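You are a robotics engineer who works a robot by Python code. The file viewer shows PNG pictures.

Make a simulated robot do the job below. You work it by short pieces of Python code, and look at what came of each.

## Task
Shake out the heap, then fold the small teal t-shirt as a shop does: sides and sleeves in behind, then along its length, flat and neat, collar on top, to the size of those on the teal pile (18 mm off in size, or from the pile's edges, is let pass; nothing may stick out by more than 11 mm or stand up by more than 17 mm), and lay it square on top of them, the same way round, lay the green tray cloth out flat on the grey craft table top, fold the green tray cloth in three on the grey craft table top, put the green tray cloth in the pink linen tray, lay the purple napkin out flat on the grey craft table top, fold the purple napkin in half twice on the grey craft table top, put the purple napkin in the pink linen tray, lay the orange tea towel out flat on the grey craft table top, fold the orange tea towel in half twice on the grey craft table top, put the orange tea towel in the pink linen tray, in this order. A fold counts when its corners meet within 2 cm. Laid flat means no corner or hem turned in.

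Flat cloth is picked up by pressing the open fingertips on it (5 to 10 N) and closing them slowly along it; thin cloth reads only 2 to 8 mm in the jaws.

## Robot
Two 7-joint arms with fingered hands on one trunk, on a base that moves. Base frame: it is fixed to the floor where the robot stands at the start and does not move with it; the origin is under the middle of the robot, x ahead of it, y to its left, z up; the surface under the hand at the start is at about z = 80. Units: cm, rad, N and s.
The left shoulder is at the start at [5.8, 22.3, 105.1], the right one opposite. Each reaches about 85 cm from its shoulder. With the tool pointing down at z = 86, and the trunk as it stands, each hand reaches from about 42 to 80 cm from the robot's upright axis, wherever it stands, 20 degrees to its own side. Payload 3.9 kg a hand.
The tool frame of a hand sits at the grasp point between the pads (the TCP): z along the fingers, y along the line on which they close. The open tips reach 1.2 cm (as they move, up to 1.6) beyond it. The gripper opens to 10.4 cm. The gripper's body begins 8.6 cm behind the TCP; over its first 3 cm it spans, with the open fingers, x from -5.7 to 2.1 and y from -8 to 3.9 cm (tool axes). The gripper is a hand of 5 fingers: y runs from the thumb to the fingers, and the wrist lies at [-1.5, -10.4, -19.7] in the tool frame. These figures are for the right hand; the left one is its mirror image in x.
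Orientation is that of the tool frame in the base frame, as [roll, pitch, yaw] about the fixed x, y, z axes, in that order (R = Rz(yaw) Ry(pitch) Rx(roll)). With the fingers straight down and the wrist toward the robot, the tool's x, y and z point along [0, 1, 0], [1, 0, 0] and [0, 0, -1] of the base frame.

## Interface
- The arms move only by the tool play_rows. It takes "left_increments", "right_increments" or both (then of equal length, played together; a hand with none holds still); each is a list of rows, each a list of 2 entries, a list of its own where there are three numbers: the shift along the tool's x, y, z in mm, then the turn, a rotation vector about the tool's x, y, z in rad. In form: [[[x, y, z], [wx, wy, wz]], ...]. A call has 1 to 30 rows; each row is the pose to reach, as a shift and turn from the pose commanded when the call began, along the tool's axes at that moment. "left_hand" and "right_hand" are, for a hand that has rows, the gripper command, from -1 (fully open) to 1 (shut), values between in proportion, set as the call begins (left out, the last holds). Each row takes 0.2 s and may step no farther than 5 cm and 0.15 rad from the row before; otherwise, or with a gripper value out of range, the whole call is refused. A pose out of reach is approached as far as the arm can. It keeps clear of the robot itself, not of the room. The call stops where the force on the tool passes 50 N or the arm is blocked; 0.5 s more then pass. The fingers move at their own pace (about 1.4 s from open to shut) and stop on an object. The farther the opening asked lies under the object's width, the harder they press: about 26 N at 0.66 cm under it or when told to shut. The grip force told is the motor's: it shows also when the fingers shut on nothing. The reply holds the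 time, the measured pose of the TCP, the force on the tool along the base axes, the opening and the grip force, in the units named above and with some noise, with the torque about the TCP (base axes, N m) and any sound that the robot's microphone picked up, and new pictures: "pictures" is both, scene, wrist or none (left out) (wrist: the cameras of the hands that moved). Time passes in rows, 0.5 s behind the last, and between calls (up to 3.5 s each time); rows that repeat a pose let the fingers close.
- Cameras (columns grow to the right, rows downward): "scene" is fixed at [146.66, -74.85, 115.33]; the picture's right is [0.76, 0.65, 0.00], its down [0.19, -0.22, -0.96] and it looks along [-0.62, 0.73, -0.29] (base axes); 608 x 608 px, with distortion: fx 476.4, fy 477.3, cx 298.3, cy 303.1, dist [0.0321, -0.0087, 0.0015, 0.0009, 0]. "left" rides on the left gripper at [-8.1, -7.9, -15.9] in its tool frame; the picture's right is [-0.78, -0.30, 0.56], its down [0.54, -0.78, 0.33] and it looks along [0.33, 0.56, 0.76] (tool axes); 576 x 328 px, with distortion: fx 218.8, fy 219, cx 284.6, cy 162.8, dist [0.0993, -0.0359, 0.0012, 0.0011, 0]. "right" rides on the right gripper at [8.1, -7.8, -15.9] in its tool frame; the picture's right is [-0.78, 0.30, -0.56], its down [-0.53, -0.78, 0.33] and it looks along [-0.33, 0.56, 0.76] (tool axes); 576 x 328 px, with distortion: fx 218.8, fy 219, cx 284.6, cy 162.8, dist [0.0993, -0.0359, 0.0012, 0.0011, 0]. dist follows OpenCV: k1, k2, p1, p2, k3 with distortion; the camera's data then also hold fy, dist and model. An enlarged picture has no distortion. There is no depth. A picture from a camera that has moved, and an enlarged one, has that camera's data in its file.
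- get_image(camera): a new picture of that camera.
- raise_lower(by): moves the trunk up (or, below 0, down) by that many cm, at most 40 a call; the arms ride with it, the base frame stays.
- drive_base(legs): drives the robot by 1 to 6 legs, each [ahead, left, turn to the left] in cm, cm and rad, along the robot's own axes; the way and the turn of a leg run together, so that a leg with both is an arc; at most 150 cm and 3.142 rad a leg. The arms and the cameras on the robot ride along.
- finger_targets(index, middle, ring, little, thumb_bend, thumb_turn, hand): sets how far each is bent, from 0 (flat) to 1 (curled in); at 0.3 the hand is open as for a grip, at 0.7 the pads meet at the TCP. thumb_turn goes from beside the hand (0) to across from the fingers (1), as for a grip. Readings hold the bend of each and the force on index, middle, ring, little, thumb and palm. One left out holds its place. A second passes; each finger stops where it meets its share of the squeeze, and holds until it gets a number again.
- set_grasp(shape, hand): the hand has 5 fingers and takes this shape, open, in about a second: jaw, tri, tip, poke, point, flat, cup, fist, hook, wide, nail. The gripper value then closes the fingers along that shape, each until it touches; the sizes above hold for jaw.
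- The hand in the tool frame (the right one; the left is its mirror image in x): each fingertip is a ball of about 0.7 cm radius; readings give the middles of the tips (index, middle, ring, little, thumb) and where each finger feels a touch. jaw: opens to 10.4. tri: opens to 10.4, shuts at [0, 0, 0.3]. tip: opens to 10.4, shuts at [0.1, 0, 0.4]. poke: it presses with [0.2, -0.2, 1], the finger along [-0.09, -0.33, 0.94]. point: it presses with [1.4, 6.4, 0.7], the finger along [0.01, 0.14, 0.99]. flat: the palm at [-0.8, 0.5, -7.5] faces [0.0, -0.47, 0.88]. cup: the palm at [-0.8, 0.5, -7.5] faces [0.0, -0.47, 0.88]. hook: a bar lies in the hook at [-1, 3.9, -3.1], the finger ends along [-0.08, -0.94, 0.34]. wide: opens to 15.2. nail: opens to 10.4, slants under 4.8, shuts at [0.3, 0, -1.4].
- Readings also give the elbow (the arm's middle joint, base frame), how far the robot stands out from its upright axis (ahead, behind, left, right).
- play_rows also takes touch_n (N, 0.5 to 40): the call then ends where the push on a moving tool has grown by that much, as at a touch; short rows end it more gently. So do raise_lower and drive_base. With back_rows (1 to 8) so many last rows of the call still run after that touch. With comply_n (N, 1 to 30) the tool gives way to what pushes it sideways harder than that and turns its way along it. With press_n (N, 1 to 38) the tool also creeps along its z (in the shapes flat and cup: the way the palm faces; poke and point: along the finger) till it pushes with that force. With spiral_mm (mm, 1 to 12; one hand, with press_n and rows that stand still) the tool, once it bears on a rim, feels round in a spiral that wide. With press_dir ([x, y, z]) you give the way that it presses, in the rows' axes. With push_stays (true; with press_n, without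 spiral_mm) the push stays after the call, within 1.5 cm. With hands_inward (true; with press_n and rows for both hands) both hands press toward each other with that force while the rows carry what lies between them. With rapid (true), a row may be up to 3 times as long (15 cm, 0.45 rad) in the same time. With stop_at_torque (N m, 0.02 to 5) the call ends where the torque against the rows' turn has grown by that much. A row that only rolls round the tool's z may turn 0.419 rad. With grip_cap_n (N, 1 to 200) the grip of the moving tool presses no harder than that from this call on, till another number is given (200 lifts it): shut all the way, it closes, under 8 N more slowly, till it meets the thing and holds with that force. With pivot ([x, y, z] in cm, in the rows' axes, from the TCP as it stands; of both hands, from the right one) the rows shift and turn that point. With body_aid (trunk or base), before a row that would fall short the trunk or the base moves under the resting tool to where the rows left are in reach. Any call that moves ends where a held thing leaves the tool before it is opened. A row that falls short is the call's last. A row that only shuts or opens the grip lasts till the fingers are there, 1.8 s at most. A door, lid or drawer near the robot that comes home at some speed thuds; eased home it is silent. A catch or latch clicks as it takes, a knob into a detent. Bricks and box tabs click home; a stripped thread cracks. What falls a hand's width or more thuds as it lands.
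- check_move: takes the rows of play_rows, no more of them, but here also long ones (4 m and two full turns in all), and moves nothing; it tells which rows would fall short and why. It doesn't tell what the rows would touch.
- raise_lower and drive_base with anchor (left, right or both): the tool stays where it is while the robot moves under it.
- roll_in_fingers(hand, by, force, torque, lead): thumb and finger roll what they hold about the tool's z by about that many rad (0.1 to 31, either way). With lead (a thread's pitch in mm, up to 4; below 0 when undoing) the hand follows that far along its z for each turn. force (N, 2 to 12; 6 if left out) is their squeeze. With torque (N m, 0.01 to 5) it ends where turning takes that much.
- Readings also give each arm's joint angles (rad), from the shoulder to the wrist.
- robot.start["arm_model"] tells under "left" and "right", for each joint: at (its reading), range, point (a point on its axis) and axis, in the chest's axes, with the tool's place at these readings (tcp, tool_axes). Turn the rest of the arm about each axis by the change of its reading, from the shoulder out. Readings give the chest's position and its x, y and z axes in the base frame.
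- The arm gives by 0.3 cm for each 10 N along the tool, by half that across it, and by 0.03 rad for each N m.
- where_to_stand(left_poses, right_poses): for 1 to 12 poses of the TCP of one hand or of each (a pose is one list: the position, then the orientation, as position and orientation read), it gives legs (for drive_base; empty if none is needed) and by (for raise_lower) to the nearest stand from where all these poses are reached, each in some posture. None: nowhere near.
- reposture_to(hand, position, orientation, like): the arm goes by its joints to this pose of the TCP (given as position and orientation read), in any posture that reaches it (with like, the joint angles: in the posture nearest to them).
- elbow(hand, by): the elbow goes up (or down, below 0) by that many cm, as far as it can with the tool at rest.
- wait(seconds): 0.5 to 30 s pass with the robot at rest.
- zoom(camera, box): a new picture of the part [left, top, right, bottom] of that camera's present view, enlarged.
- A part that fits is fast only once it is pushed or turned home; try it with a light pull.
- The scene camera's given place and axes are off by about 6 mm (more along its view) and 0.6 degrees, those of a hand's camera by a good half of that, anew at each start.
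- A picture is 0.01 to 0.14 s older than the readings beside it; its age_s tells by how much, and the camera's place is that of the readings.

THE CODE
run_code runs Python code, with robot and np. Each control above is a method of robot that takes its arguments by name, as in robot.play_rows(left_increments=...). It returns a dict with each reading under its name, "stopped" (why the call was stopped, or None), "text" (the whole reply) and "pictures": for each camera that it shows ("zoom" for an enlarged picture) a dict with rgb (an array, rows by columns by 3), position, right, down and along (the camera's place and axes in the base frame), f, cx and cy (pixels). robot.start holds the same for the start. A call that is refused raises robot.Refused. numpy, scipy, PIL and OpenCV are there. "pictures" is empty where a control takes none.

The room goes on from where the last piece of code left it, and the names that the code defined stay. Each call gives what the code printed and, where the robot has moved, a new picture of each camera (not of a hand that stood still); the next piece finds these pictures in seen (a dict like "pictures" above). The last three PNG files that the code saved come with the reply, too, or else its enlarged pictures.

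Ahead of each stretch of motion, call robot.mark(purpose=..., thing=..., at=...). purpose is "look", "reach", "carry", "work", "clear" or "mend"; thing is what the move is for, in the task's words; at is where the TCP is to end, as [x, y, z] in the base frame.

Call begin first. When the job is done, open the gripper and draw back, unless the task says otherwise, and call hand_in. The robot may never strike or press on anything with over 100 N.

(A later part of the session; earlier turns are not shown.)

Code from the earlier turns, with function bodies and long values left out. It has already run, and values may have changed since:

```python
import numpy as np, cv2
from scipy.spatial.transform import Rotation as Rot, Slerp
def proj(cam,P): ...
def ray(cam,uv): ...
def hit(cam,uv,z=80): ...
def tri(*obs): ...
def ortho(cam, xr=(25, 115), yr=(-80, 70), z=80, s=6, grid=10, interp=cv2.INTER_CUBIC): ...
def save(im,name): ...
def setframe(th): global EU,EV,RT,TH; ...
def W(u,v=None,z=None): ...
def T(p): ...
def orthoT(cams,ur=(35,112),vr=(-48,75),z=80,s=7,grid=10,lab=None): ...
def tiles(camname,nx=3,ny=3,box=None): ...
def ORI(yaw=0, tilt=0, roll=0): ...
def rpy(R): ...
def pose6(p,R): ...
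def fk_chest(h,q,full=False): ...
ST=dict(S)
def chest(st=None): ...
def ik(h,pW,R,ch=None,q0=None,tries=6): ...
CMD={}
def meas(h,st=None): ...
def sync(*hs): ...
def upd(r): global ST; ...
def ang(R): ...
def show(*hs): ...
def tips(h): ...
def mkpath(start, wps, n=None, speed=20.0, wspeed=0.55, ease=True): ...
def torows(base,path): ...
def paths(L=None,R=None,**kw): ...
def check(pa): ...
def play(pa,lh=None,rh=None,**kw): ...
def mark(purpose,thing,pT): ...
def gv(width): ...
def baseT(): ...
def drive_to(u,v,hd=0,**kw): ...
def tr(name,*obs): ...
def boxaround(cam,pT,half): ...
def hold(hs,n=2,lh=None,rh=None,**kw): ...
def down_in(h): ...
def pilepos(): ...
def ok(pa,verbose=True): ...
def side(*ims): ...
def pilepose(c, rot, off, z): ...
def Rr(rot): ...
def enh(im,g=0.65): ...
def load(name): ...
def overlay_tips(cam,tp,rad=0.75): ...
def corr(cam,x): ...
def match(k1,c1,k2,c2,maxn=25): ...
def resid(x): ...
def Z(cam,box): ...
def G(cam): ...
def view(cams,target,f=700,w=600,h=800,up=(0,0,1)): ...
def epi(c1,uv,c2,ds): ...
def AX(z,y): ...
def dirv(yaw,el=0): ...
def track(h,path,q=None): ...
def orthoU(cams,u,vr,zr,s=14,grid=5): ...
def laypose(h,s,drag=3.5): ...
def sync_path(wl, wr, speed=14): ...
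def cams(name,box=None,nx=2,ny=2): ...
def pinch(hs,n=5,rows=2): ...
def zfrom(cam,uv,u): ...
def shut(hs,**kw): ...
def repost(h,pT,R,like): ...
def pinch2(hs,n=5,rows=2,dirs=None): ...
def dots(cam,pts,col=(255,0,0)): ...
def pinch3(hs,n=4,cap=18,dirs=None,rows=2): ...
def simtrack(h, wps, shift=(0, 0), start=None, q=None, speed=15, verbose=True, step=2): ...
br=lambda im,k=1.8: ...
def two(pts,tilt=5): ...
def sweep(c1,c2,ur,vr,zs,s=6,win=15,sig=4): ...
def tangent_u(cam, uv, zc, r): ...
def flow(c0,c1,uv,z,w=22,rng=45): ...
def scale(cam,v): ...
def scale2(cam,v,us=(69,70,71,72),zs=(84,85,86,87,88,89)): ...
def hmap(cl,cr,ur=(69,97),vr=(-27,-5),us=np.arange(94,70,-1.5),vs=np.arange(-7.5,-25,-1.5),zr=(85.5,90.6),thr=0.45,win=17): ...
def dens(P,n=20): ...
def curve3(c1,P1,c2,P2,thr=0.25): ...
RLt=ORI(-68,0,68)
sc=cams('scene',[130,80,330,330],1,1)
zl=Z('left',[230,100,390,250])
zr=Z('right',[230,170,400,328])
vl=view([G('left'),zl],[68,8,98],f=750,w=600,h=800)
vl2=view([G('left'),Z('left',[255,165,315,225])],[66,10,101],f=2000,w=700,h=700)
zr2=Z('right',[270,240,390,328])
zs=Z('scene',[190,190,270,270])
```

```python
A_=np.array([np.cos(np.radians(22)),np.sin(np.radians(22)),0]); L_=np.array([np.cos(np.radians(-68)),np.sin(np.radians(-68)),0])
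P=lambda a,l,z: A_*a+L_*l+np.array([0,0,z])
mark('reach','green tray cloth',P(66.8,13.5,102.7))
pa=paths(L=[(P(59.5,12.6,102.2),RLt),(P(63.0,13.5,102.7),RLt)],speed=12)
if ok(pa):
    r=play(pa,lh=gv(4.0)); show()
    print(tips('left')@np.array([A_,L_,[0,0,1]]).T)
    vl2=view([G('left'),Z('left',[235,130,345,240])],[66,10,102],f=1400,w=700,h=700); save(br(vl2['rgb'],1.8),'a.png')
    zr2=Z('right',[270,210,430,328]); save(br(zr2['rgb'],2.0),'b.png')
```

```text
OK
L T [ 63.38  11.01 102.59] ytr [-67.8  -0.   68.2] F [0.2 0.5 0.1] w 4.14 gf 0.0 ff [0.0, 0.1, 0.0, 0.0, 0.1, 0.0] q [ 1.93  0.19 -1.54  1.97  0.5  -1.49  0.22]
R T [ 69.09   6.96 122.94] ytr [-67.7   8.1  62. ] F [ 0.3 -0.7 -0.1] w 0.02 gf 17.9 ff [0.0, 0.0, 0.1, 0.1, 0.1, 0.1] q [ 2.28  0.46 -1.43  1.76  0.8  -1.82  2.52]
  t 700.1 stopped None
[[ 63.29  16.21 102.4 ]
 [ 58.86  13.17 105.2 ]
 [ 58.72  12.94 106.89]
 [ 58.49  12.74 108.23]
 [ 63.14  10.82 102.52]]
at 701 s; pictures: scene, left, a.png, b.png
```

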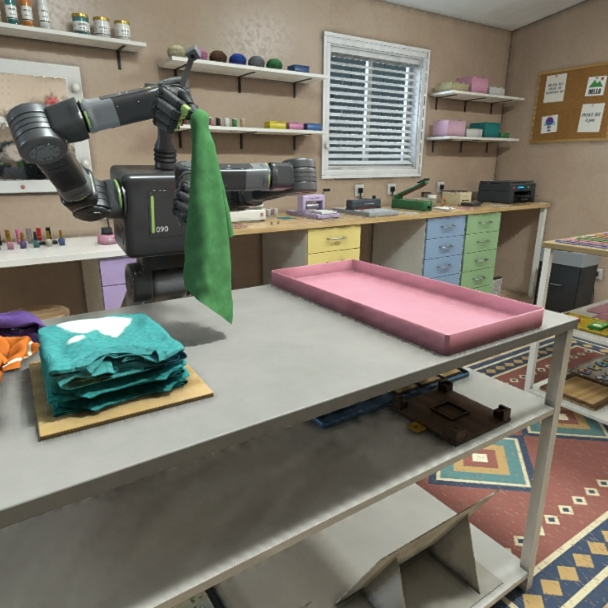

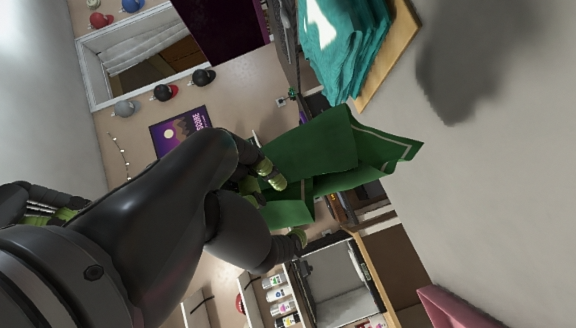

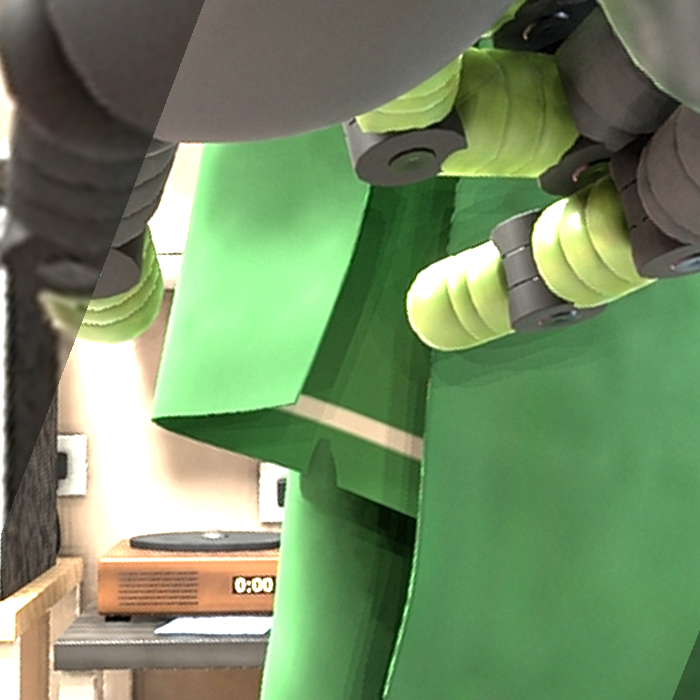

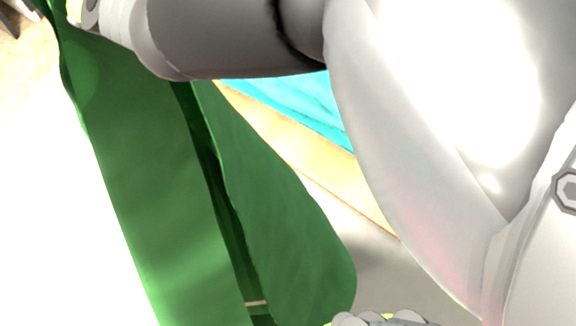

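```python
print(proj(vl2,W(np.array([65.9,10.9,101.1]))),proj(vl2,W(np.array([66.9,8.7,102.3]))))
tp=tips('left'); print(proj(vl2,W(tp[0])),proj(vl2,W(tp[4])))
for d in [0,1,2,3,3.8]:
    print(d,np.round(proj(vl2,W(tp[0]+A_*d))),np.round(proj(vl2,W(tp[4]+A_*d))))
```

```text
[293.55 406.3 ] [424.99 335.08]
[441.42 319.47] [ 94.26 296.97]
0 [441. 319.] [ 94. 297.]
1 [411. 324.] [ 76. 303.]
2 [383. 328.] [ 59. 308.]
3 [357. 331.] [ 44. 313.]
3.8 [337. 334.] [ 32. 317.]
at 701 s; pictures: none, as the robot has not moved
```

```python
pa=paths(L=[(P(65.3,13.75,102.8),RLt),(P(67.0,13.5,102.8),RLt)],speed=5)
r=play(pa); show('left')
vl2=view([G('left'),Z('left',[235,130,345,240])],[66,11,102],f=1400,w=700,h=700); save(br(vl2['rgb'],1.8),'a.png')
zr2=Z('right',[270,210,430,328]); save(br(zr2['rgb'],2.0),'b.png')
```

```text
L T [ 66.94  12.66 102.85] ytr [-67.8   0.1  68.2] F [0.4 0.2 0.6] w 4.14 gf 0.0 ff [0.1, 0.1, 0.0, 0.1, 0.0, 0.1] q [ 1.94  0.25 -1.55  1.9   0.51 -1.37  0.17]
  t 702.1 stopped None
at 703 s; pictures: scene, left, a.png, b.png
```

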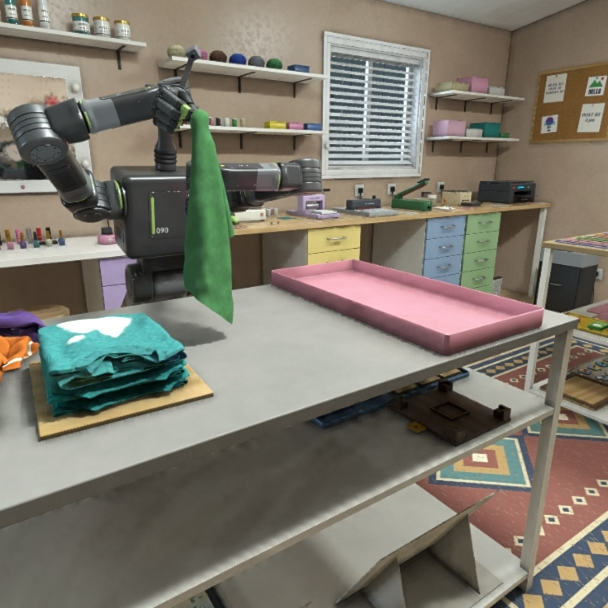

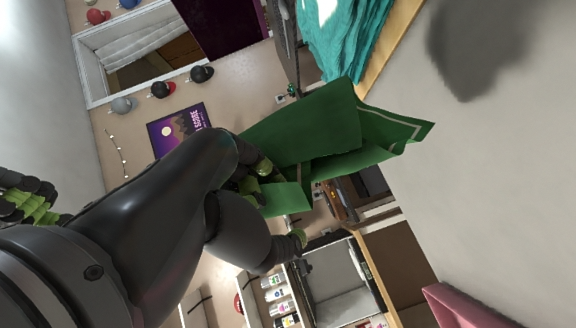

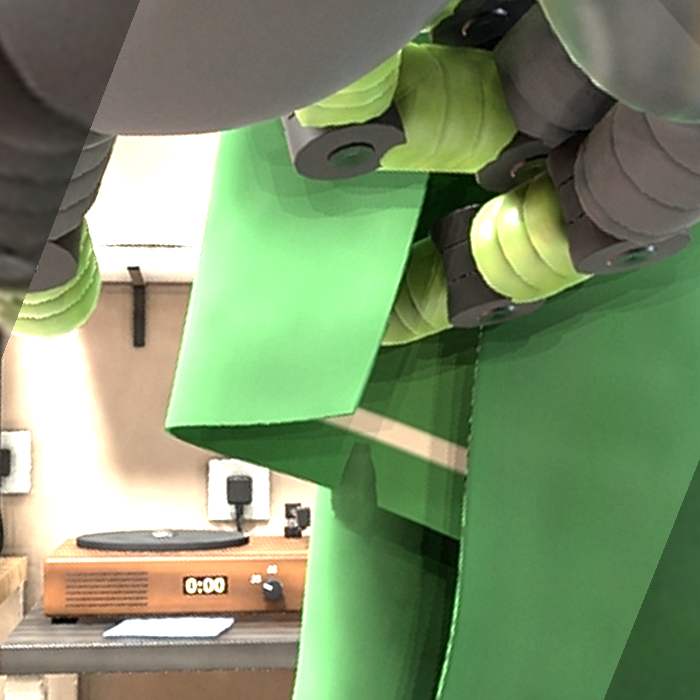

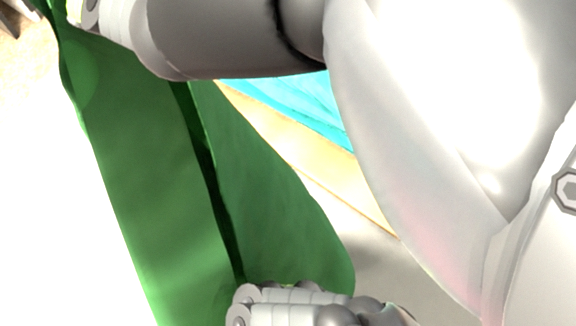

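```python
pa=paths(L=[(P(67.1,14.0,102.8),RLt)],speed=2)
r=play(pa,lh=1,grip_cap_n=18)
for i in range(3):
    if ST['left_gripper_force']>10: break
    hold(['left'],1)
show()
vl2=view([G('left'),Z('left',[235,130,345,240])],[67,12,102],f=1400,w=700,h=700); save(br(vl2['rgb'],1.8),'a.png')
```

```text
L T [ 67.37  12.2  103.01] ytr [-67.8   0.1  68.2] F [ 1.2  0.3 -0.1] w 0.0 gf 18.2 ff [0.0, 0.0, 0.0, 0.0, 0.1, 0.1] q [ 1.94  0.24 -1.55  1.88  0.51 -1.36  0.16]
R T [ 69.1    6.97 122.93] ytr [-67.7   8.1  62. ] F [-1.2  0.2  0.1] w 0.02 gf 18.1 ff [0.0, 0.1, 0.0, 0.0, 0.1, 0.0] q [ 2.28  0.46 -1.43  1.75  0.8  -1.82  2.52]
  t 709.9 stopped None
at 710 s; pictures: scene, left, a.png
```

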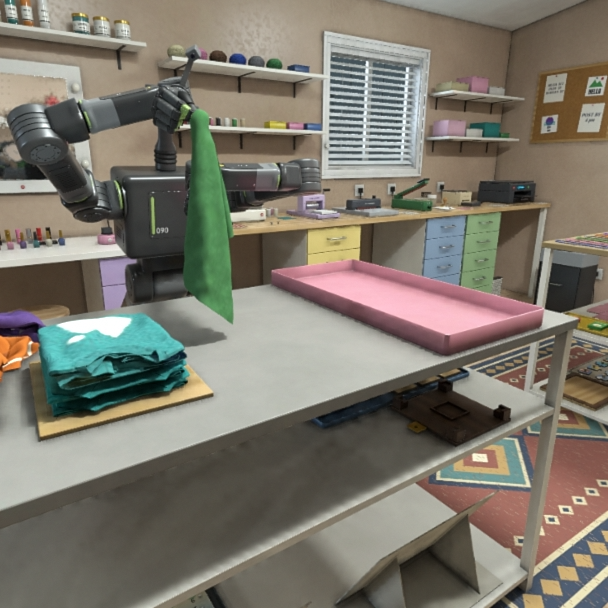

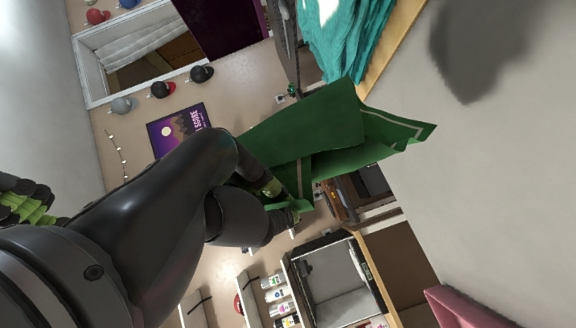

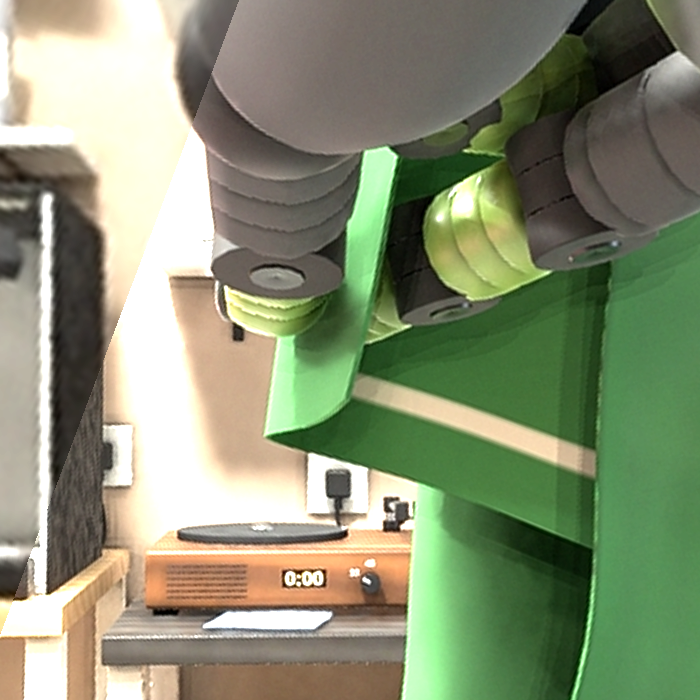

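```python
z1=Z('right',[240,160,330,250]); v1=view([G('right'),z1],[69.5,7,121],f=1500,w=700,h=700); save(br(v1['rgb'],1.6),'a.png')
z2=Z('scene',[170,90,230,150]); save(br(z2['rgb'],1.2),'b.png')
print(tips('right'))
```

```text
[[ 69.61   6.95 122.93]
 [ 63.76   5.41 124.94]
 [ 62.49   4.88 123.73]
 [ 61.58   4.51 122.88]
 [ 69.08   7.48 122.58]]
at 710 s; pictures: a.png, b.png
```

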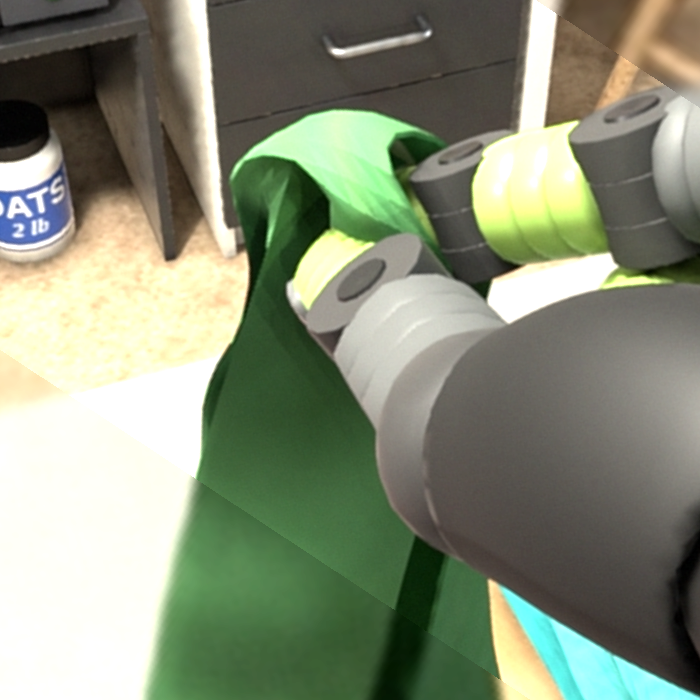

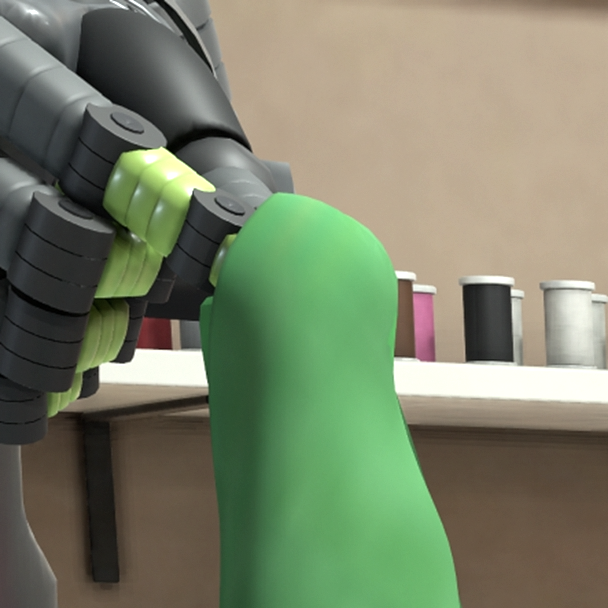

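```python
def sim2(h,wps,shift=(0,0)):
    s=np.array([shift[0],shift[1],0.])
    pa=mkpath(CMD[h],[(np.array(p,float)-s,R) for p,R in wps],speed=15); t=track(h,pa)
    Q=np.array([x[1] for x in t]); E=max(x[0] for x in t)
    return round(E,2),np.round(Q.min(0),2),np.round(Q.max(0),2),np.round(t[-1][1],2),np.round(t[-1][2]+s)
for o1,o2 in [((-68,0,68),(-68,0,50)),((-80,-10,55),(-90,-20,30)),((-90,-20,55),(-100,-30,30)),((-90,-20,55),(-120,-30,20)),((-90,-30,55),(-90,-45,45)),((-100,-10,40),(-135,-20,10))]:
    for ue in (47,52):
        w=[([70,22,108],ORI(*o1)),([78,27.5,118],ORI(*o1)),([83,27.5,115],ORI(*o1)),([68,27.5,101],ORI(*o2)),([ue,27.5,83],ORI(*o2))]
        print('L',o1,o2,ue,*sim2('left',w))
for o1,o2 in [((-68,8,62),(-68,8,50)),((-68,0,60),(-68,0,30)),((-60,0,60),(-60,-20,50)),((-50,0,60),(-45,-20,50)),((-60,0,60),(-80,0,20)),((-50,-10,60),(-45,-30,60))]:
    for ue in (47,52):
        w=[([72,7,121],ORI(*o1)),([78,7,118],ORI(*o1)),([83,7,115],ORI(*o1)),([68,7,101],ORI(*o2)),([ue,7,83],ORI(*o2))]
        print('R',o1,o2,ue,*sim2('right',w))
```

```text
L (-68, 0, 68) (-68, 0, 50) 47 5.14 [ 1.7  -0.03 -2.55  1.35  0.36 -1.34 -0.51] [ 2.47  0.81 -1.41  2.49  0.98 -0.89  1.55] [ 2.44 -0.03 -2.55  2.49  0.39 -1.19  1.55] [ 42.  38. 124.]
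L (-68, 0, 68) (-68, 0, 50) 52 1.38 [ 1.61  0.29 -2.22  1.35  0.22 -1.34 -0.51] [ 2.12  0.81 -1.41  2.49  0.98 -0.89  0.84] [ 2.02  0.61 -2.22  2.49  0.22 -1.26  0.84] [ 42.  57. 111.]
L (-80, -10, 55) (-90, -20, 30) 47 0.0 [ 1.69  0.3  -1.58  1.    0.59 -1.37 -1.11] [ 2.13  0.79 -1.3   2.47  1.58 -1.09  0.1 ] [ 1.69  0.79 -1.58  2.47  1.04 -1.29 -0.07] [ 40.  61. 103.]
L (-80, -10, 55) (-90, -20, 30) 52 0.0 [ 1.69  0.3  -1.57  1.    0.59 -1.36 -1.11] [ 2.13  0.78 -1.3   2.31  1.58 -1.09  0.1 ] [ 1.69  0.78 -1.57  2.31  1.1  -1.22 -0.23] [ 40.  61. 103.]
L (-90, -20, 55) (-100, -30, 30) 47 0.0 [ 1.77  0.29 -1.65  0.88  0.58 -1.42 -1.42] [ 2.16  0.7  -1.32  2.44  1.6  -1.12  0.09] [ 1.77  0.7  -1.65  2.44  1.12 -1.34 -0.24] [ 42.  59. 105.]
L (-90, -20, 55) (-100, -30, 30) 52 0.0 [ 1.77  0.29 -1.64  0.88  0.58 -1.43 -1.42] [ 2.16  0.7  -1.32  2.28  1.61 -1.12  0.09] [ 1.77  0.7  -1.64  2.28  1.16 -1.28 -0.4 ] [ 42.  59. 105.]
L (-90, -20, 55) (-120, -30, 20) 47 0.0 [ 1.74  0.28 -1.57  0.85  0.58 -1.56 -1.49] [ 2.16  0.73 -1.32  2.33  1.76 -1.12  0.09] [ 1.74  0.73 -1.57  2.33  1.39 -1.31 -0.66] [ 41.  60. 105.]
L (-90, -20, 55) (-120, -30, 20) 52 0.0 [ 1.74  0.28 -1.56  0.85  0.58 -1.57 -1.49] [ 2.16  0.71 -1.32  2.16  1.76 -1.12  0.09] [ 1.74  0.71 -1.56  2.16  1.43 -1.29 -0.82] [ 42.  60. 105.]
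L (-90, -30, 55) (-90, -45, 45) 47 0.0 [ 1.83  0.23 -1.81  0.84  0.58 -1.65 -1.48] [ 2.2   0.53 -1.37  2.47  1.51 -1.2   0.1 ] [ 1.83  0.43 -1.81  2.47  0.92 -1.65 -0.02] [ 46.  52. 107.]
L (-90, -30, 55) (-90, -45, 45) 52 0.0 [ 1.83  0.23 -1.8   0.83  0.58 -1.54 -1.48] [ 2.2   0.53 -1.37  2.33  1.51 -1.2   0.09] [ 1.83  0.49 -1.8   2.33  0.91 -1.54 -0.19] [ 45.  53. 107.]
L (-100, -10, 40) (-135, -20, 10) 47 0.95 [ 1.64 -0.01 -1.53  0.13  0.58 -1.78 -1.93] [ 2.19  0.74 -1.19  2.15  1.92 -1.06  0.11] [ 1.64  0.74 -1.44  2.15  1.7  -1.38 -1.05] [ 41.  60. 102.]
L (-100, -10, 40) (-135, -20, 10) 52 0.97 [ 1.69 -0.01 -1.53  0.13  0.58 -1.78 -1.94] [ 2.18  0.7  -1.2   1.96  1.95 -1.06  0.11] [ 1.69  0.7  -1.5   1.96  1.76 -1.36 -1.19] [ 42.  59. 104.]
R (-68, 8, 62) (-68, 8, 50) 47 6.88 [ 0.31  0.19 -1.81  1.35 -1.06 -1.99  1.85] [ 2.26  0.64 -1.07  2.49  0.78 -1.47  2.98] [ 0.31  0.19 -1.07  2.49 -1.06 -1.99  1.85] [21. -9. 73.]
R (-68, 8, 62) (-68, 8, 50) 52 4.74 [ 1.46  0.34 -1.81  1.35  0.14 -1.99  2.49] [ 2.26  0.64 -1.45  2.46  0.78 -1.47  2.98] [ 1.46  0.64 -1.81  2.46  0.14 -1.99  2.98] [ 42. -23.  96.]
R (-68, 0, 60) (-68, 0, 30) 47 4.86 [ 1.64  0.32 -1.67  1.28  0.73 -1.99  2.42] [ 2.26  0.6  -1.41  2.48  1.1  -1.48  2.98] [ 1.64  0.6  -1.66  2.48  0.87 -1.99  2.98] [ 43. -22. 102.]
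R (-68, 0, 60) (-68, 0, 30) 52 2.62 [ 1.68  0.32 -1.69  1.28  0.73 -1.99  2.42] [ 2.26  0.53 -1.41  2.33  1.05 -1.48  2.98] [ 1.68  0.53 -1.69  2.33  0.86 -1.99  2.98] [ 45. -20. 103.]
R (-60, 0, 60) (-60, -20, 50) 47 4.75 [ 1.16  0.4  -1.46  1.34  0.4  -1.99  2.37] [ 2.26  0.76 -1.28  2.49  0.98 -1.36  2.98] [ 1.16  0.62 -1.36  2.49  0.4  -1.99  2.98] [ 39. -22.  90.]
R (-60, 0, 60) (-60, -20, 50) 52 1.02 [ 1.21  0.4  -1.46  1.34  0.38 -1.85  2.37] [ 2.26  0.76 -1.35  2.49  0.98 -1.36  2.98] [ 1.21  0.72 -1.38  2.49  0.38 -1.85  2.98] [ 38. -25.  92.]
R (-50, 0, 60) (-45, -20, 50) 47 5.18 [ 1.66  0.48 -1.89  1.36  0.63 -1.77  2.21] [ 2.27  0.94 -1.32  2.49  1.09 -1.19  2.98] [ 1.76  0.9  -1.89  2.49  0.63 -1.27  2.98] [ 37. -29. 104.]
R (-50, 0, 60) (-45, -20, 50) 52 1.1 [ 1.53  0.48 -1.83  1.36  0.49 -1.77  2.21] [ 2.27  0.95 -1.32  2.49  1.07 -1.19  2.98] [ 1.66  0.93 -1.82  2.49  0.49 -1.32  2.98] [ 37. -30. 103.]
R (-60, 0, 60) (-80, 0, 20) 47 6.32 [ 1.77  0.27 -1.74  1.3   0.76 -1.99  2.34] [ 2.26  0.51 -1.37  2.24  1.4  -1.35  2.98] [ 1.77  0.5  -1.66  2.24  1.26 -1.99  2.98] [ 45. -19. 105.]
R (-60, 0, 60) (-80, 0, 20) 52 3.95 [ 1.79  0.28 -1.74  1.3   0.76 -1.99  2.34] [ 2.26  0.51 -1.37  2.1   1.36 -1.36  2.98] [ 1.79  0.43 -1.7   2.1   1.22 -1.99  2.98] [ 46. -17. 106.]
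R (-50, -10, 60) (-45, -30, 60) 47 5.2 [ 1.3   0.46 -1.62  1.28  0.37 -1.79  2.19] [ 2.27  1.13 -1.26  2.49  1.06 -0.98  2.98] [ 1.3   1.13 -1.6   2.49  0.37 -0.98  2.98] [ 30. -34.  98.]
R (-50, -10, 60) (-45, -30, 60) 52 1.21 [ 1.24  0.47 -1.46  1.29  0.37 -1.79  2.19] [ 2.27  1.05 -1.25  2.49  1.06 -1.19  2.98] [ 1.24  1.05 -1.46  2.49  0.37 -1.19  2.98] [ 31. -32.  96.]
at 710 s; pictures: none, as the robot has not moved
```

```python
for o1,o2 in [((-85,-25,55),(-90,-40,45)),((-80,-20,60),(-90,-45,50)),((-75,-15,62),(-80,-50,60))]:
    for uf,ue in ((88,56),(91,57)):
        w=[([72,22,108],ORI(*o1)),([80,27.5,118],ORI(*o1)),([uf,27.5,114],ORI(*o1)),([(uf+ue)/2,27.5,99],ORI(*o2)),([ue,27.5,83],ORI(*o2))]
        print('L',o1,o2,uf,ue,*sim2('left',w))
for o1,o2 in [((-60,0,60),(-60,-20,50)),((-55,-10,60),(-50,-25,55)),((-50,-10,60),(-45,-30,60)),((-50,-20,60),(-45,-40,60)),((-50,-20,65),(-45,-40,70))]:
    for uf,ue in ((88,56),(91,57)):
        w=[([74,7,121],ORI(*o1)),([80,7,118],ORI(*o1)),([uf,7,114],ORI(*o1)),([(uf+ue)/2,7,99],ORI(*o2)),([ue,7,83],ORI(*o2))]
        print('R',o1,o2,uf,ue,*sim2('right',w))
```

```text
L (-85, -25, 55) (-90, -40, 45) 88 56 0.0 [ 1.77 -0.02 -1.73  0.28  0.59 -1.42 -1.69] [ 2.18  0.58 -1.32  2.24  1.52 -1.18  0.09] [ 1.77  0.58 -1.73  2.24  0.88 -1.42 -0.32] [ 44.  56. 105.]
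L (-85, -25, 55) (-90, -40, 45) 91 57 1.73 [ 1.75 -0.1  -1.71  0.13  0.59 -1.42 -1.8 ] [ 2.18  0.58 -1.29  2.21  1.53 -1.09  0.09] [ 1.75  0.58 -1.71  2.21  0.88 -1.42 -0.36] [ 44.  56. 105.]
L (-80, -20, 60) (-90, -45, 50) 88 56 0.0 [ 1.79  0.16 -1.79  0.67  0.59 -1.47 -1.4 ] [ 2.16  0.55 -1.36  2.26  1.43 -1.06  0.08] [ 1.79  0.54 -1.79  2.26  0.81 -1.47 -0.34] [ 45.  55. 106.]
L (-80, -20, 60) (-90, -45, 50) 91 57 0.32 [ 1.76 -0.09 -1.76  0.13  0.59 -1.46 -1.74] [ 2.16  0.55 -1.27  2.23  1.5  -1.02  0.08] [ 1.76  0.54 -1.76  2.23  0.81 -1.46 -0.39] [ 44.  55. 105.]
L (-75, -15, 62) (-80, -50, 60) 88 56 0.0 [ 1.81  0.21 -1.88  0.8   0.57 -1.6  -1.19] [ 2.15  0.48 -1.37  2.26  1.33 -0.99  0.1 ] [ 1.81  0.43 -1.88  2.26  0.71 -1.6  -0.23] [ 46.  52. 106.]
L (-75, -15, 62) (-80, -50, 60) 91 57 0.0 [ 1.79  0.05 -1.86  0.44  0.57 -1.59 -1.43] [ 2.15  0.48 -1.33  2.23  1.4  -0.95  0.1 ] [ 1.79  0.44 -1.86  2.23  0.71 -1.59 -0.27] [ 46.  52. 106.]
R (-60, 0, 60) (-60, -20, 50) 88 56 0.0 [ 1.31  0.3  -1.52  1.08  0.42 -1.75  2.28] [ 2.26  0.76 -1.38  2.41  0.94 -1.21  2.98] [ 1.31  0.76 -1.43  2.41  0.42 -1.71  2.98] [ 38. -26.  94.]
R (-60, 0, 60) (-60, -20, 50) 91 57 0.0 [ 1.34  0.21 -1.54  0.86  0.44 -1.75  2.2 ] [ 2.26  0.76 -1.38  2.38  0.93 -1.12  2.98] [ 1.34  0.76 -1.44  2.38  0.44 -1.68  2.98] [ 39. -26.  95.]
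R (-55, -10, 60) (-50, -25, 55) 88 56 0.0 [ 1.38  0.32 -1.53  1.01  0.42 -1.78  2.17] [ 2.27  0.93 -1.29  2.42  1.   -1.16  2.98] [ 1.38  0.93 -1.53  2.42  0.42 -1.36  2.98] [ 35. -30.  97.]
R (-55, -10, 60) (-50, -25, 55) 91 57 0.0 [ 1.38  0.22 -1.52  0.78  0.44 -1.78  2.05] [ 2.27  0.92 -1.29  2.39  1.   -1.08  2.96] [ 1.38  0.92 -1.52  2.39  0.44 -1.34  2.96] [ 35. -30.  97.]
R (-50, -10, 60) (-45, -30, 60) 88 56 0.0 [ 1.28  0.35 -1.45  1.01  0.41 -1.78  2.06] [ 2.27  1.01 -1.26  2.41  1.04 -1.1   2.96] [ 1.28  1.01 -1.45  2.41  0.41 -1.17  2.96] [ 33. -32.  96.]
R (-50, -10, 60) (-45, -30, 60) 91 57 0.0 [ 1.27  0.24 -1.43  0.76  0.43 -1.78  1.93] [ 2.27  1.   -1.27  2.38  1.04 -1.03  2.94] [ 1.27  1.   -1.43  2.38  0.43 -1.15  2.94] [ 33. -31.  96.]
R (-50, -20, 60) (-45, -40, 60) 88 56 0.0 [ 1.22  0.31 -1.4   0.89  0.61 -1.8   2.01] [ 2.27  1.05 -1.2   2.37  1.18 -1.06  2.92] [ 1.22  1.05 -1.34  2.37  0.61 -1.06  2.92] [ 31. -32.  96.]
R (-50, -20, 60) (-45, -40, 60) 91 57 0.0 [ 1.22  0.18 -1.4   0.61  0.63 -1.8   1.86] [ 2.27  1.04 -1.19  2.34  1.19 -1.05  2.9 ] [ 1.22  1.04 -1.32  2.34  0.63 -1.05  2.9 ] [ 32. -32.  96.]
R (-50, -20, 65) (-45, -40, 70) 88 56 0.0 [ 0.84  0.36 -1.4   0.99  0.34 -1.79  2.14] [ 2.27  0.99 -1.04  2.41  1.09 -1.07  2.98] [ 0.84  0.99 -1.04  2.41  0.34 -1.12  2.98] [ 28. -31.  90.]
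R (-50, -20, 65) (-45, -40, 70) 91 57 0.0 [ 0.88  0.25 -1.4   0.76  0.36 -1.79  2.01] [ 2.27  0.98 -1.06  2.38  1.09 -1.03  2.98] [ 0.88  0.98 -1.06  2.38  0.36 -1.1   2.98] [ 29. -31.  90.]
at 710 s; pictures: none, as the robot has not moved
```

```python
RL2=ORI(-78,-20,60); RR2=ORI(-50,-20,60)
D0=T(CMD['right'][0]); S0=T(CMD['left'][0]); D1=np.array([84,7,119.])
sl=Slerp([0,1],Rot.from_matrix(np.array([CMD['left'][1],RL2]))); sr=Slerp([0,1],Rot.from_matrix(np.array([CMD['right'][1],RR2])))
wl=[];wr=[]
a0=np.arctan2(S0[1]-D0[1],D0[2]-S0[2])
for s in [0.2,0.4,0.6,0.8,1.0]:
    D=D0+(D1-D0)*np.array([s**1.5,s,s]); a=a0+(np.pi/2-a0)*s; rad=20.6-0.6*np.sin(np.pi*s)-0.3*s
    wr.append((D,sr(s).as_matrix())); wl.append((D+np.array([-1.7*(1-s),rad*np.sin(a),-rad*np.cos(a)]),sl(s).as_matrix()))
pa=sync_path(wl,wr,speed=13); print(len(pa['left']))
if ok(pa):
    mark('work','green tray cloth',wl[-1][0]); r=play(pa); show()
    robot.wait(seconds=0.8)
    save(Z('scene',[150,80,410,340])['rgb'],'a.png')
    vl=view([G('left')],[87,17,102],f=300,w=600,h=700); save(br(vl['rgb'],1.5),'b.png')
```

```text
13
OK
L T [ 83.82  27.46 119.12] ytr [-78.1 -19.8  60. ] F [0.2 0.1 0.7] w 0.0 gf 17.7 ff [0.0, 0.0, 0.1, 0.0, 0.0, 0.0] q [ 2.18  0.23 -1.38  0.84  1.41 -1.16 -1.23]
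R T [ 84.08   6.97 119.05] ytr [-50.  -20.1  60.3] F [-0.1  0.3  0.6] w 0.02 gf 17.7 ff [0.0, 0.0, 0.0, 0.1, 0.1, 0.1] q [ 2.06  0.37 -1.22  1.03  1.12 -1.28  2.08]
  t 713.2 stopped None
at 715 s; pictures: scene, right, left, a.png, b.png
```

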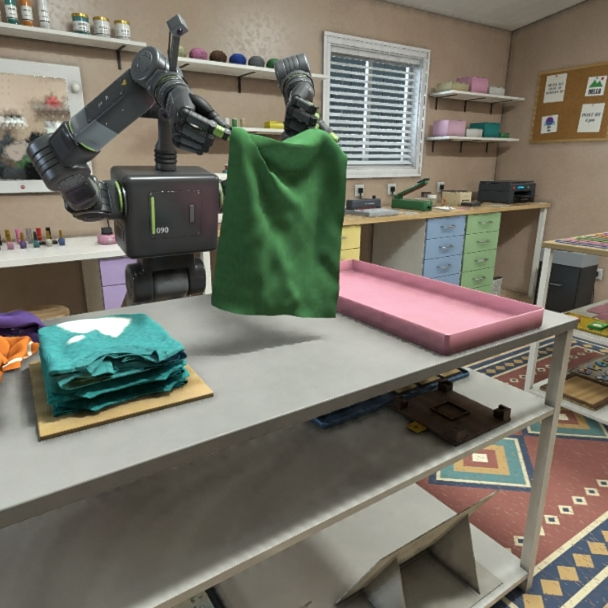

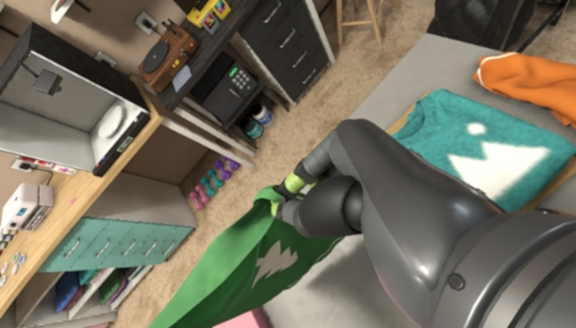

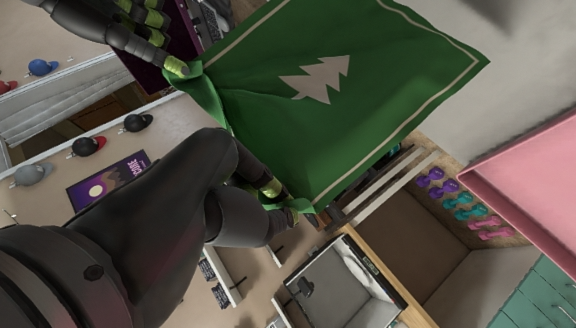

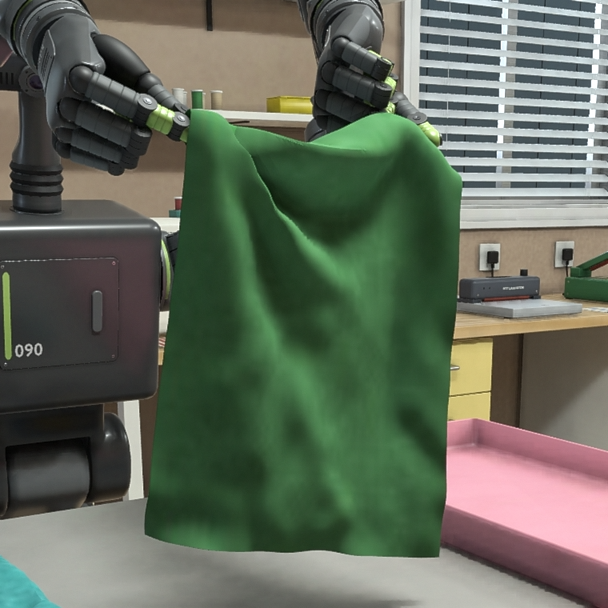

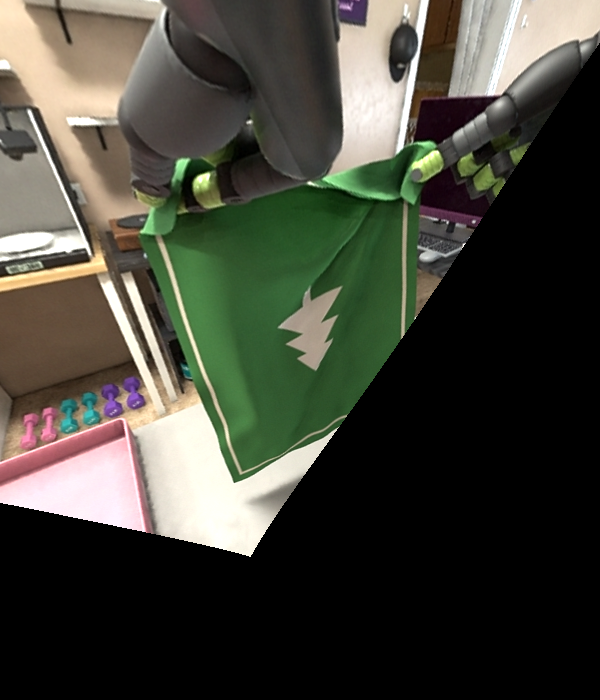

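```python
zs=Z('scene',[150,80,410,340]); cl=G('left'); cr=G('right')
zl=Z('left',[440,30,520,90]); save(br(zl['rgb'],1.3),'c.png')
b1=tr('B',(zs,(440,557)),(vl,(235,482)))
print(zfrom(zs,(145,535),b1[0]), zfrom(zs,(145,535),b1[0]-1.5))
va=view([cl,Z('left',[150,30,290,150])],[85,9,119],f=1200,w=700,h=600); save(br(va['rgb'],1.5),'a.png')
vb=view([cl,Z('left',[240,160,340,250])],[85,27,119],f=1200,w=700,h=600); save(br(vb['rgb'],1.5),'b.png')
```

```text
B [87.02 27.61 84.19] [0.53 0.53]
[87.02  0.61 90.79] [85.52  1.22 90.29]
at 715 s; pictures: c.png, a.png, b.png
```

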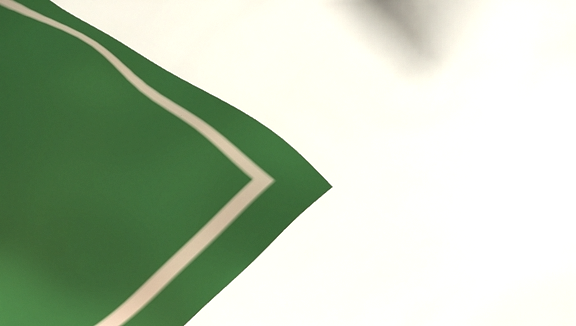

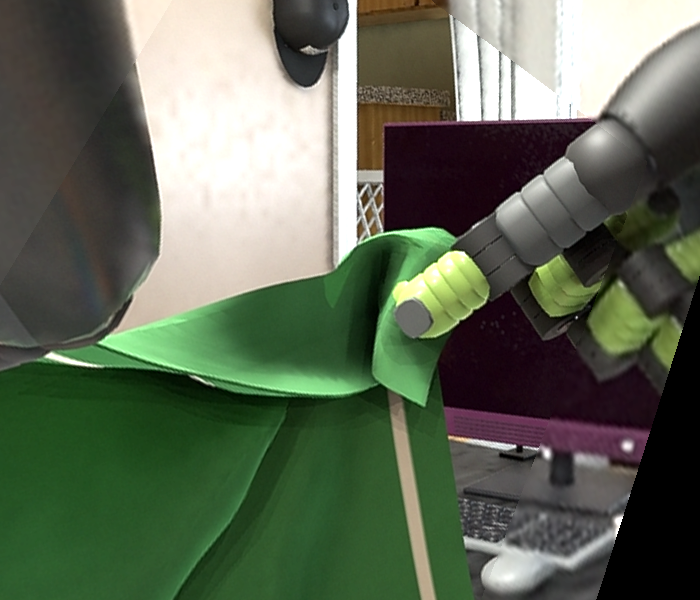

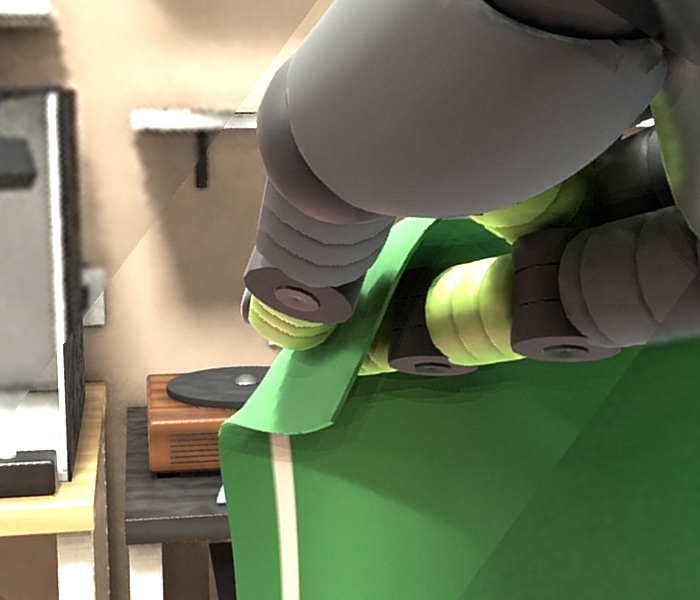

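```python
for o1,o2 in [((-15,-45,55),(-15,-50,55)),((0,-50,55),(0,-60,55)),((0,-50,45),(0,-60,40)),((-20,-50,45),(-20,-60,40)),((-20,-55,55),(-20,-70,50)),((10,-50,60),(15,-60,60))]:
    for uf,ue in ((86,54),):
        w=[([uf,7,118],ORI(*o1)),([uf-3,7,112],ORI(*o1)),([(uf+ue)/2,7,99],ORI(*o2)),([ue,7,84.5],ORI(*o2))]
        print('R',o1,o2,uf,ue,*sim2('right',w))
for o1,o2 in [((-80,-40,60),(-80,-55,60)),((-75,-45,60),(-75,-65,55)),((-75,-45,65),(-70,-70,60)),((-75,-45,65),(-85,-65,50))]:
    for uf,ue in ((86,54),):
        w=[([uf,28.5,118],ORI(*o1)),([uf-3,28.5,112],ORI(*o1)),([(uf+ue)/2,28.5,99],ORI(*o2)),([ue,28.5,84.5],ORI(*o2))]
        print('L',o1,o2,uf,ue,*sim2('left',w))
```

```text
R (-15, -45, 55) (-15, -50, 55) 86 54 18.43 [ 1.55  0.05 -1.2   0.05 -0.72 -1.95  0.56] [ 2.17  0.34  1.46  0.93  1.52 -1.27  1.97] [ 1.55  0.07  1.46  0.05 -0.72 -1.95  0.56] [47. -9. 99.]
R (0, -50, 55) (0, -60, 55) 86 54 8.98 [ 1.1   0.06 -1.2   0.13  1.17 -1.82  0.9 ] [ 2.16  0.85 -0.8   1.78  1.82 -1.27  1.97] [ 1.1   0.85 -0.88  1.78  1.79 -1.39  1.52] [ 34. -29.  92.]
R (0, -50, 45) (0, -60, 40) 86 54 10.81 [ 1.39  0.04 -1.22  0.13  1.17 -1.91  0.76] [ 2.18  0.79 -0.8   1.65  1.92 -1.28  1.97] [ 1.39  0.79 -1.19  1.65  1.88 -1.48  1.35] [ 39. -27.  97.]
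R (-20, -50, 45) (-20, -60, 40) 86 54 7.48 [ 1.18  0.04 -1.2   0.13  1.17 -1.76  1.06] [ 2.18  0.88 -0.87  1.87  1.76 -1.28  1.97] [ 1.18  0.88 -0.96  1.87  1.7  -1.39  1.75] [ 35. -29.  94.]
R (-20, -55, 55) (-20, -70, 50) 86 54 6.22 [ 1.    0.05 -1.2   0.13  1.18 -1.73  1.22] [ 2.17  0.88 -0.78  1.87  1.78 -1.28  1.98] [ 1.    0.88 -0.79  1.87  1.74 -1.37  1.86] [ 33. -29.  91.]
R (10, -50, 60) (15, -60, 60) 86 54 10.05 [ 1.27  0.06 -1.2   0.13  1.17 -1.9   0.77] [ 2.16  0.83 -0.74  1.64  2.01 -1.27  1.97] [ 1.27  0.83 -1.1   1.64  1.97 -1.4   1.26] [ 37. -28.  95.]
L (-80, -40, 60) (-80, -55, 60) 86 54 0.0 [ 1.85 -0.05 -1.88  0.34  0.8  -1.7  -1.67] [ 2.2   0.46 -1.38  2.31  1.42 -1.17 -0.24] [ 1.85  0.4  -1.88  2.31  0.8  -1.7  -0.24] [ 46.  51. 107.]
L (-75, -45, 60) (-75, -65, 55) 86 54 0.53 [ 1.85 -0.19 -1.86  0.13  1.01 -1.83 -1.71] [ 2.22  0.3  -1.39  2.13  1.41 -1.18 -0.23] [ 1.85  0.26 -1.86  2.13  1.01 -1.83 -0.23] [ 47.  46. 108.]
L (-75, -45, 65) (-70, -70, 60) 86 54 0.0 [ 1.89 -0.03 -1.93  0.45  1.06 -1.85 -1.6 ] [ 2.2   0.24 -1.39  2.09  1.41 -1.17 -0.22] [ 1.89  0.18 -1.93  2.09  1.06 -1.85 -0.22] [ 48.  44. 109.]
L (-75, -45, 65) (-85, -65, 50) 86 54 0.0 [ 1.91 -0.03 -1.89  0.45  1.03 -1.74 -1.6 ] [ 2.2   0.34 -1.39  2.18  1.41 -1.17 -0.29] [ 1.91  0.29 -1.89  2.18  1.03 -1.74 -0.29] [ 47.  47. 109.]
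at 715 s; pictures: none, as the robot has not moved
```

```python
pa=sync_path([([83,28.3,117.5],ORI(-78,-40,60))],[([83,6.2,117.5],ORI(-42,-32,55))],speed=4)
if ok(pa):
    mark('work','green tray cloth',[83,28.3,117.5]); r=play(pa); show()
    r=upd(robot.wait(seconds=0.6)); show()
    save(Z('scene',[150,80,410,340])['rgb'],'a.png')
    cl=G('left');va=view([cl,Z('left',[150,30,330,180])],[85,14,117],f=700,w=700,h=600); save(br(va['rgb'],1.5),'b.png')
```

```text
OK
L T [ 82.71  28.19 117.59] ytr [-77.6 -40.1  60.2] F [-0.   0.5  0.1] w 0.0 gf 18.1 ff [0.0, 0.1, 0.1, 0.0, 0.0, 0.0] q [ 2.22  0.13 -1.5   0.78  1.36 -1.32 -1.37]
R T [ 82.87   6.12 117.51] ytr [-41.7 -31.8  55.3] F [-0.5 -0.9  0.5] w 0.02 gf 17.9 ff [0.0, 0.0, 0.0, 0.0, 0.0, 0.0] q [ 2.04  0.34 -1.11  0.81  1.36 -1.38  1.77]
  t 717.2 stopped None
L T [ 82.72  28.22 117.58] ytr [-77.6 -40.1  60.2] F [ 0.4  0.8 -0.3] w 0.0 gf 18.2 ff [0.0, 0.1, 0.0, 0.0, 0.0, 0.0] q [ 2.22  0.13 -1.5   0.78  1.36 -1.32 -1.37]
R T [ 82.88   6.16 117.47] ytr [-41.7 -31.8  55.3] F [-0.6  0.5 -0.3] w 0.02 gf 18.0 ff [0.1, 0.0, 0.0, 0.1, 0.1, 0.0] q [ 2.04  0.34 -1.11  0.81  1.36 -1.38  1.78]
  t 717.9 stopped None
at 718 s; pictures: scene, right, left, a.png, b.png
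```

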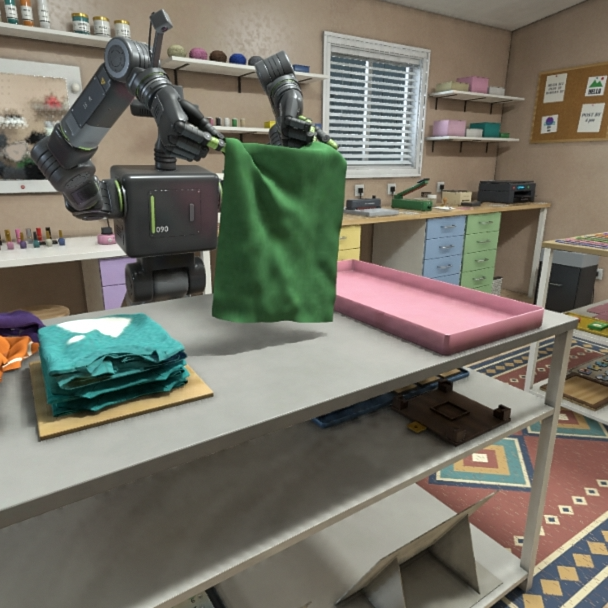

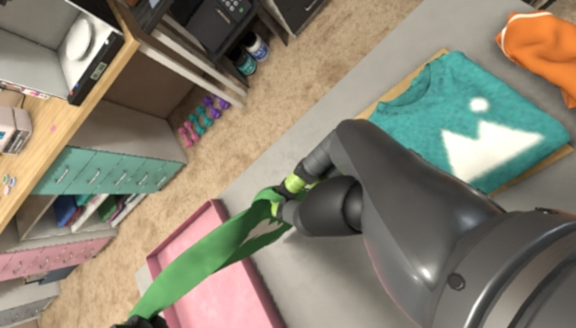

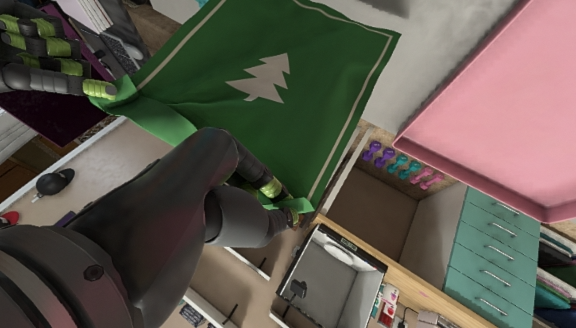

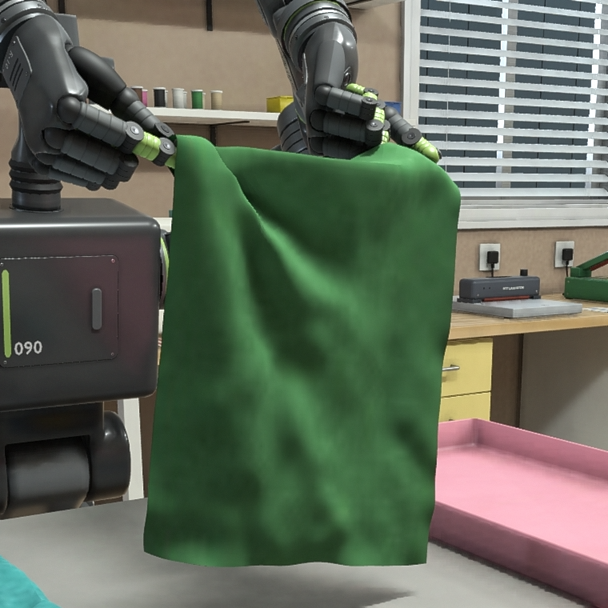

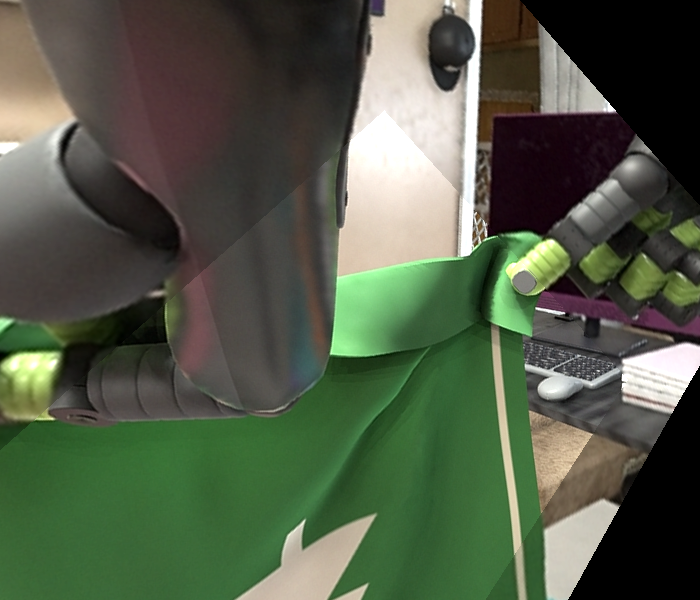

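```python
zs=Z('scene',[150,80,410,340]); cl=G('left')
zl=Z('left',[250,0,430,100]); save(br(zl['rgb'],1.6),'a.png')
b1=tr('B',(zs,(427,565)),(cl,(401,35)))
for u in (82,84,86,88): print(zfrom(zs,(145,551),u))
# plane of the sheet from the print
vv=view([cl],[85,17,102],f=330,w=600,h=700); save(br(vv['rgb'],1.5),'b.png')
for uv in [(401,35),(315,210),(131,80),(160,50),(200,10),(225,0)]:
    print(uv,np.round(zfrom(cl,uv,85.5),1))
```

```text
B [85.23 28.08 82.95] [0.09 0.09]
[82.    2.59 87.81]
[84.    1.78 88.5 ]
[86.    0.96 89.2 ]
[88.    0.15 89.89]
(401, 35) [85.5 28.  82.3]
(315, 210) [ 85.5  30.5 115.4]
(131, 80) [ 85.5   3.6 113.9]
(160, 50) [ 85.5   2.1 108. ]
(200, 10) [85.5 -0.  97.8]
(225, 0) [85.5  1.1 93.2]
at 718 s; pictures: a.png, b.png
```

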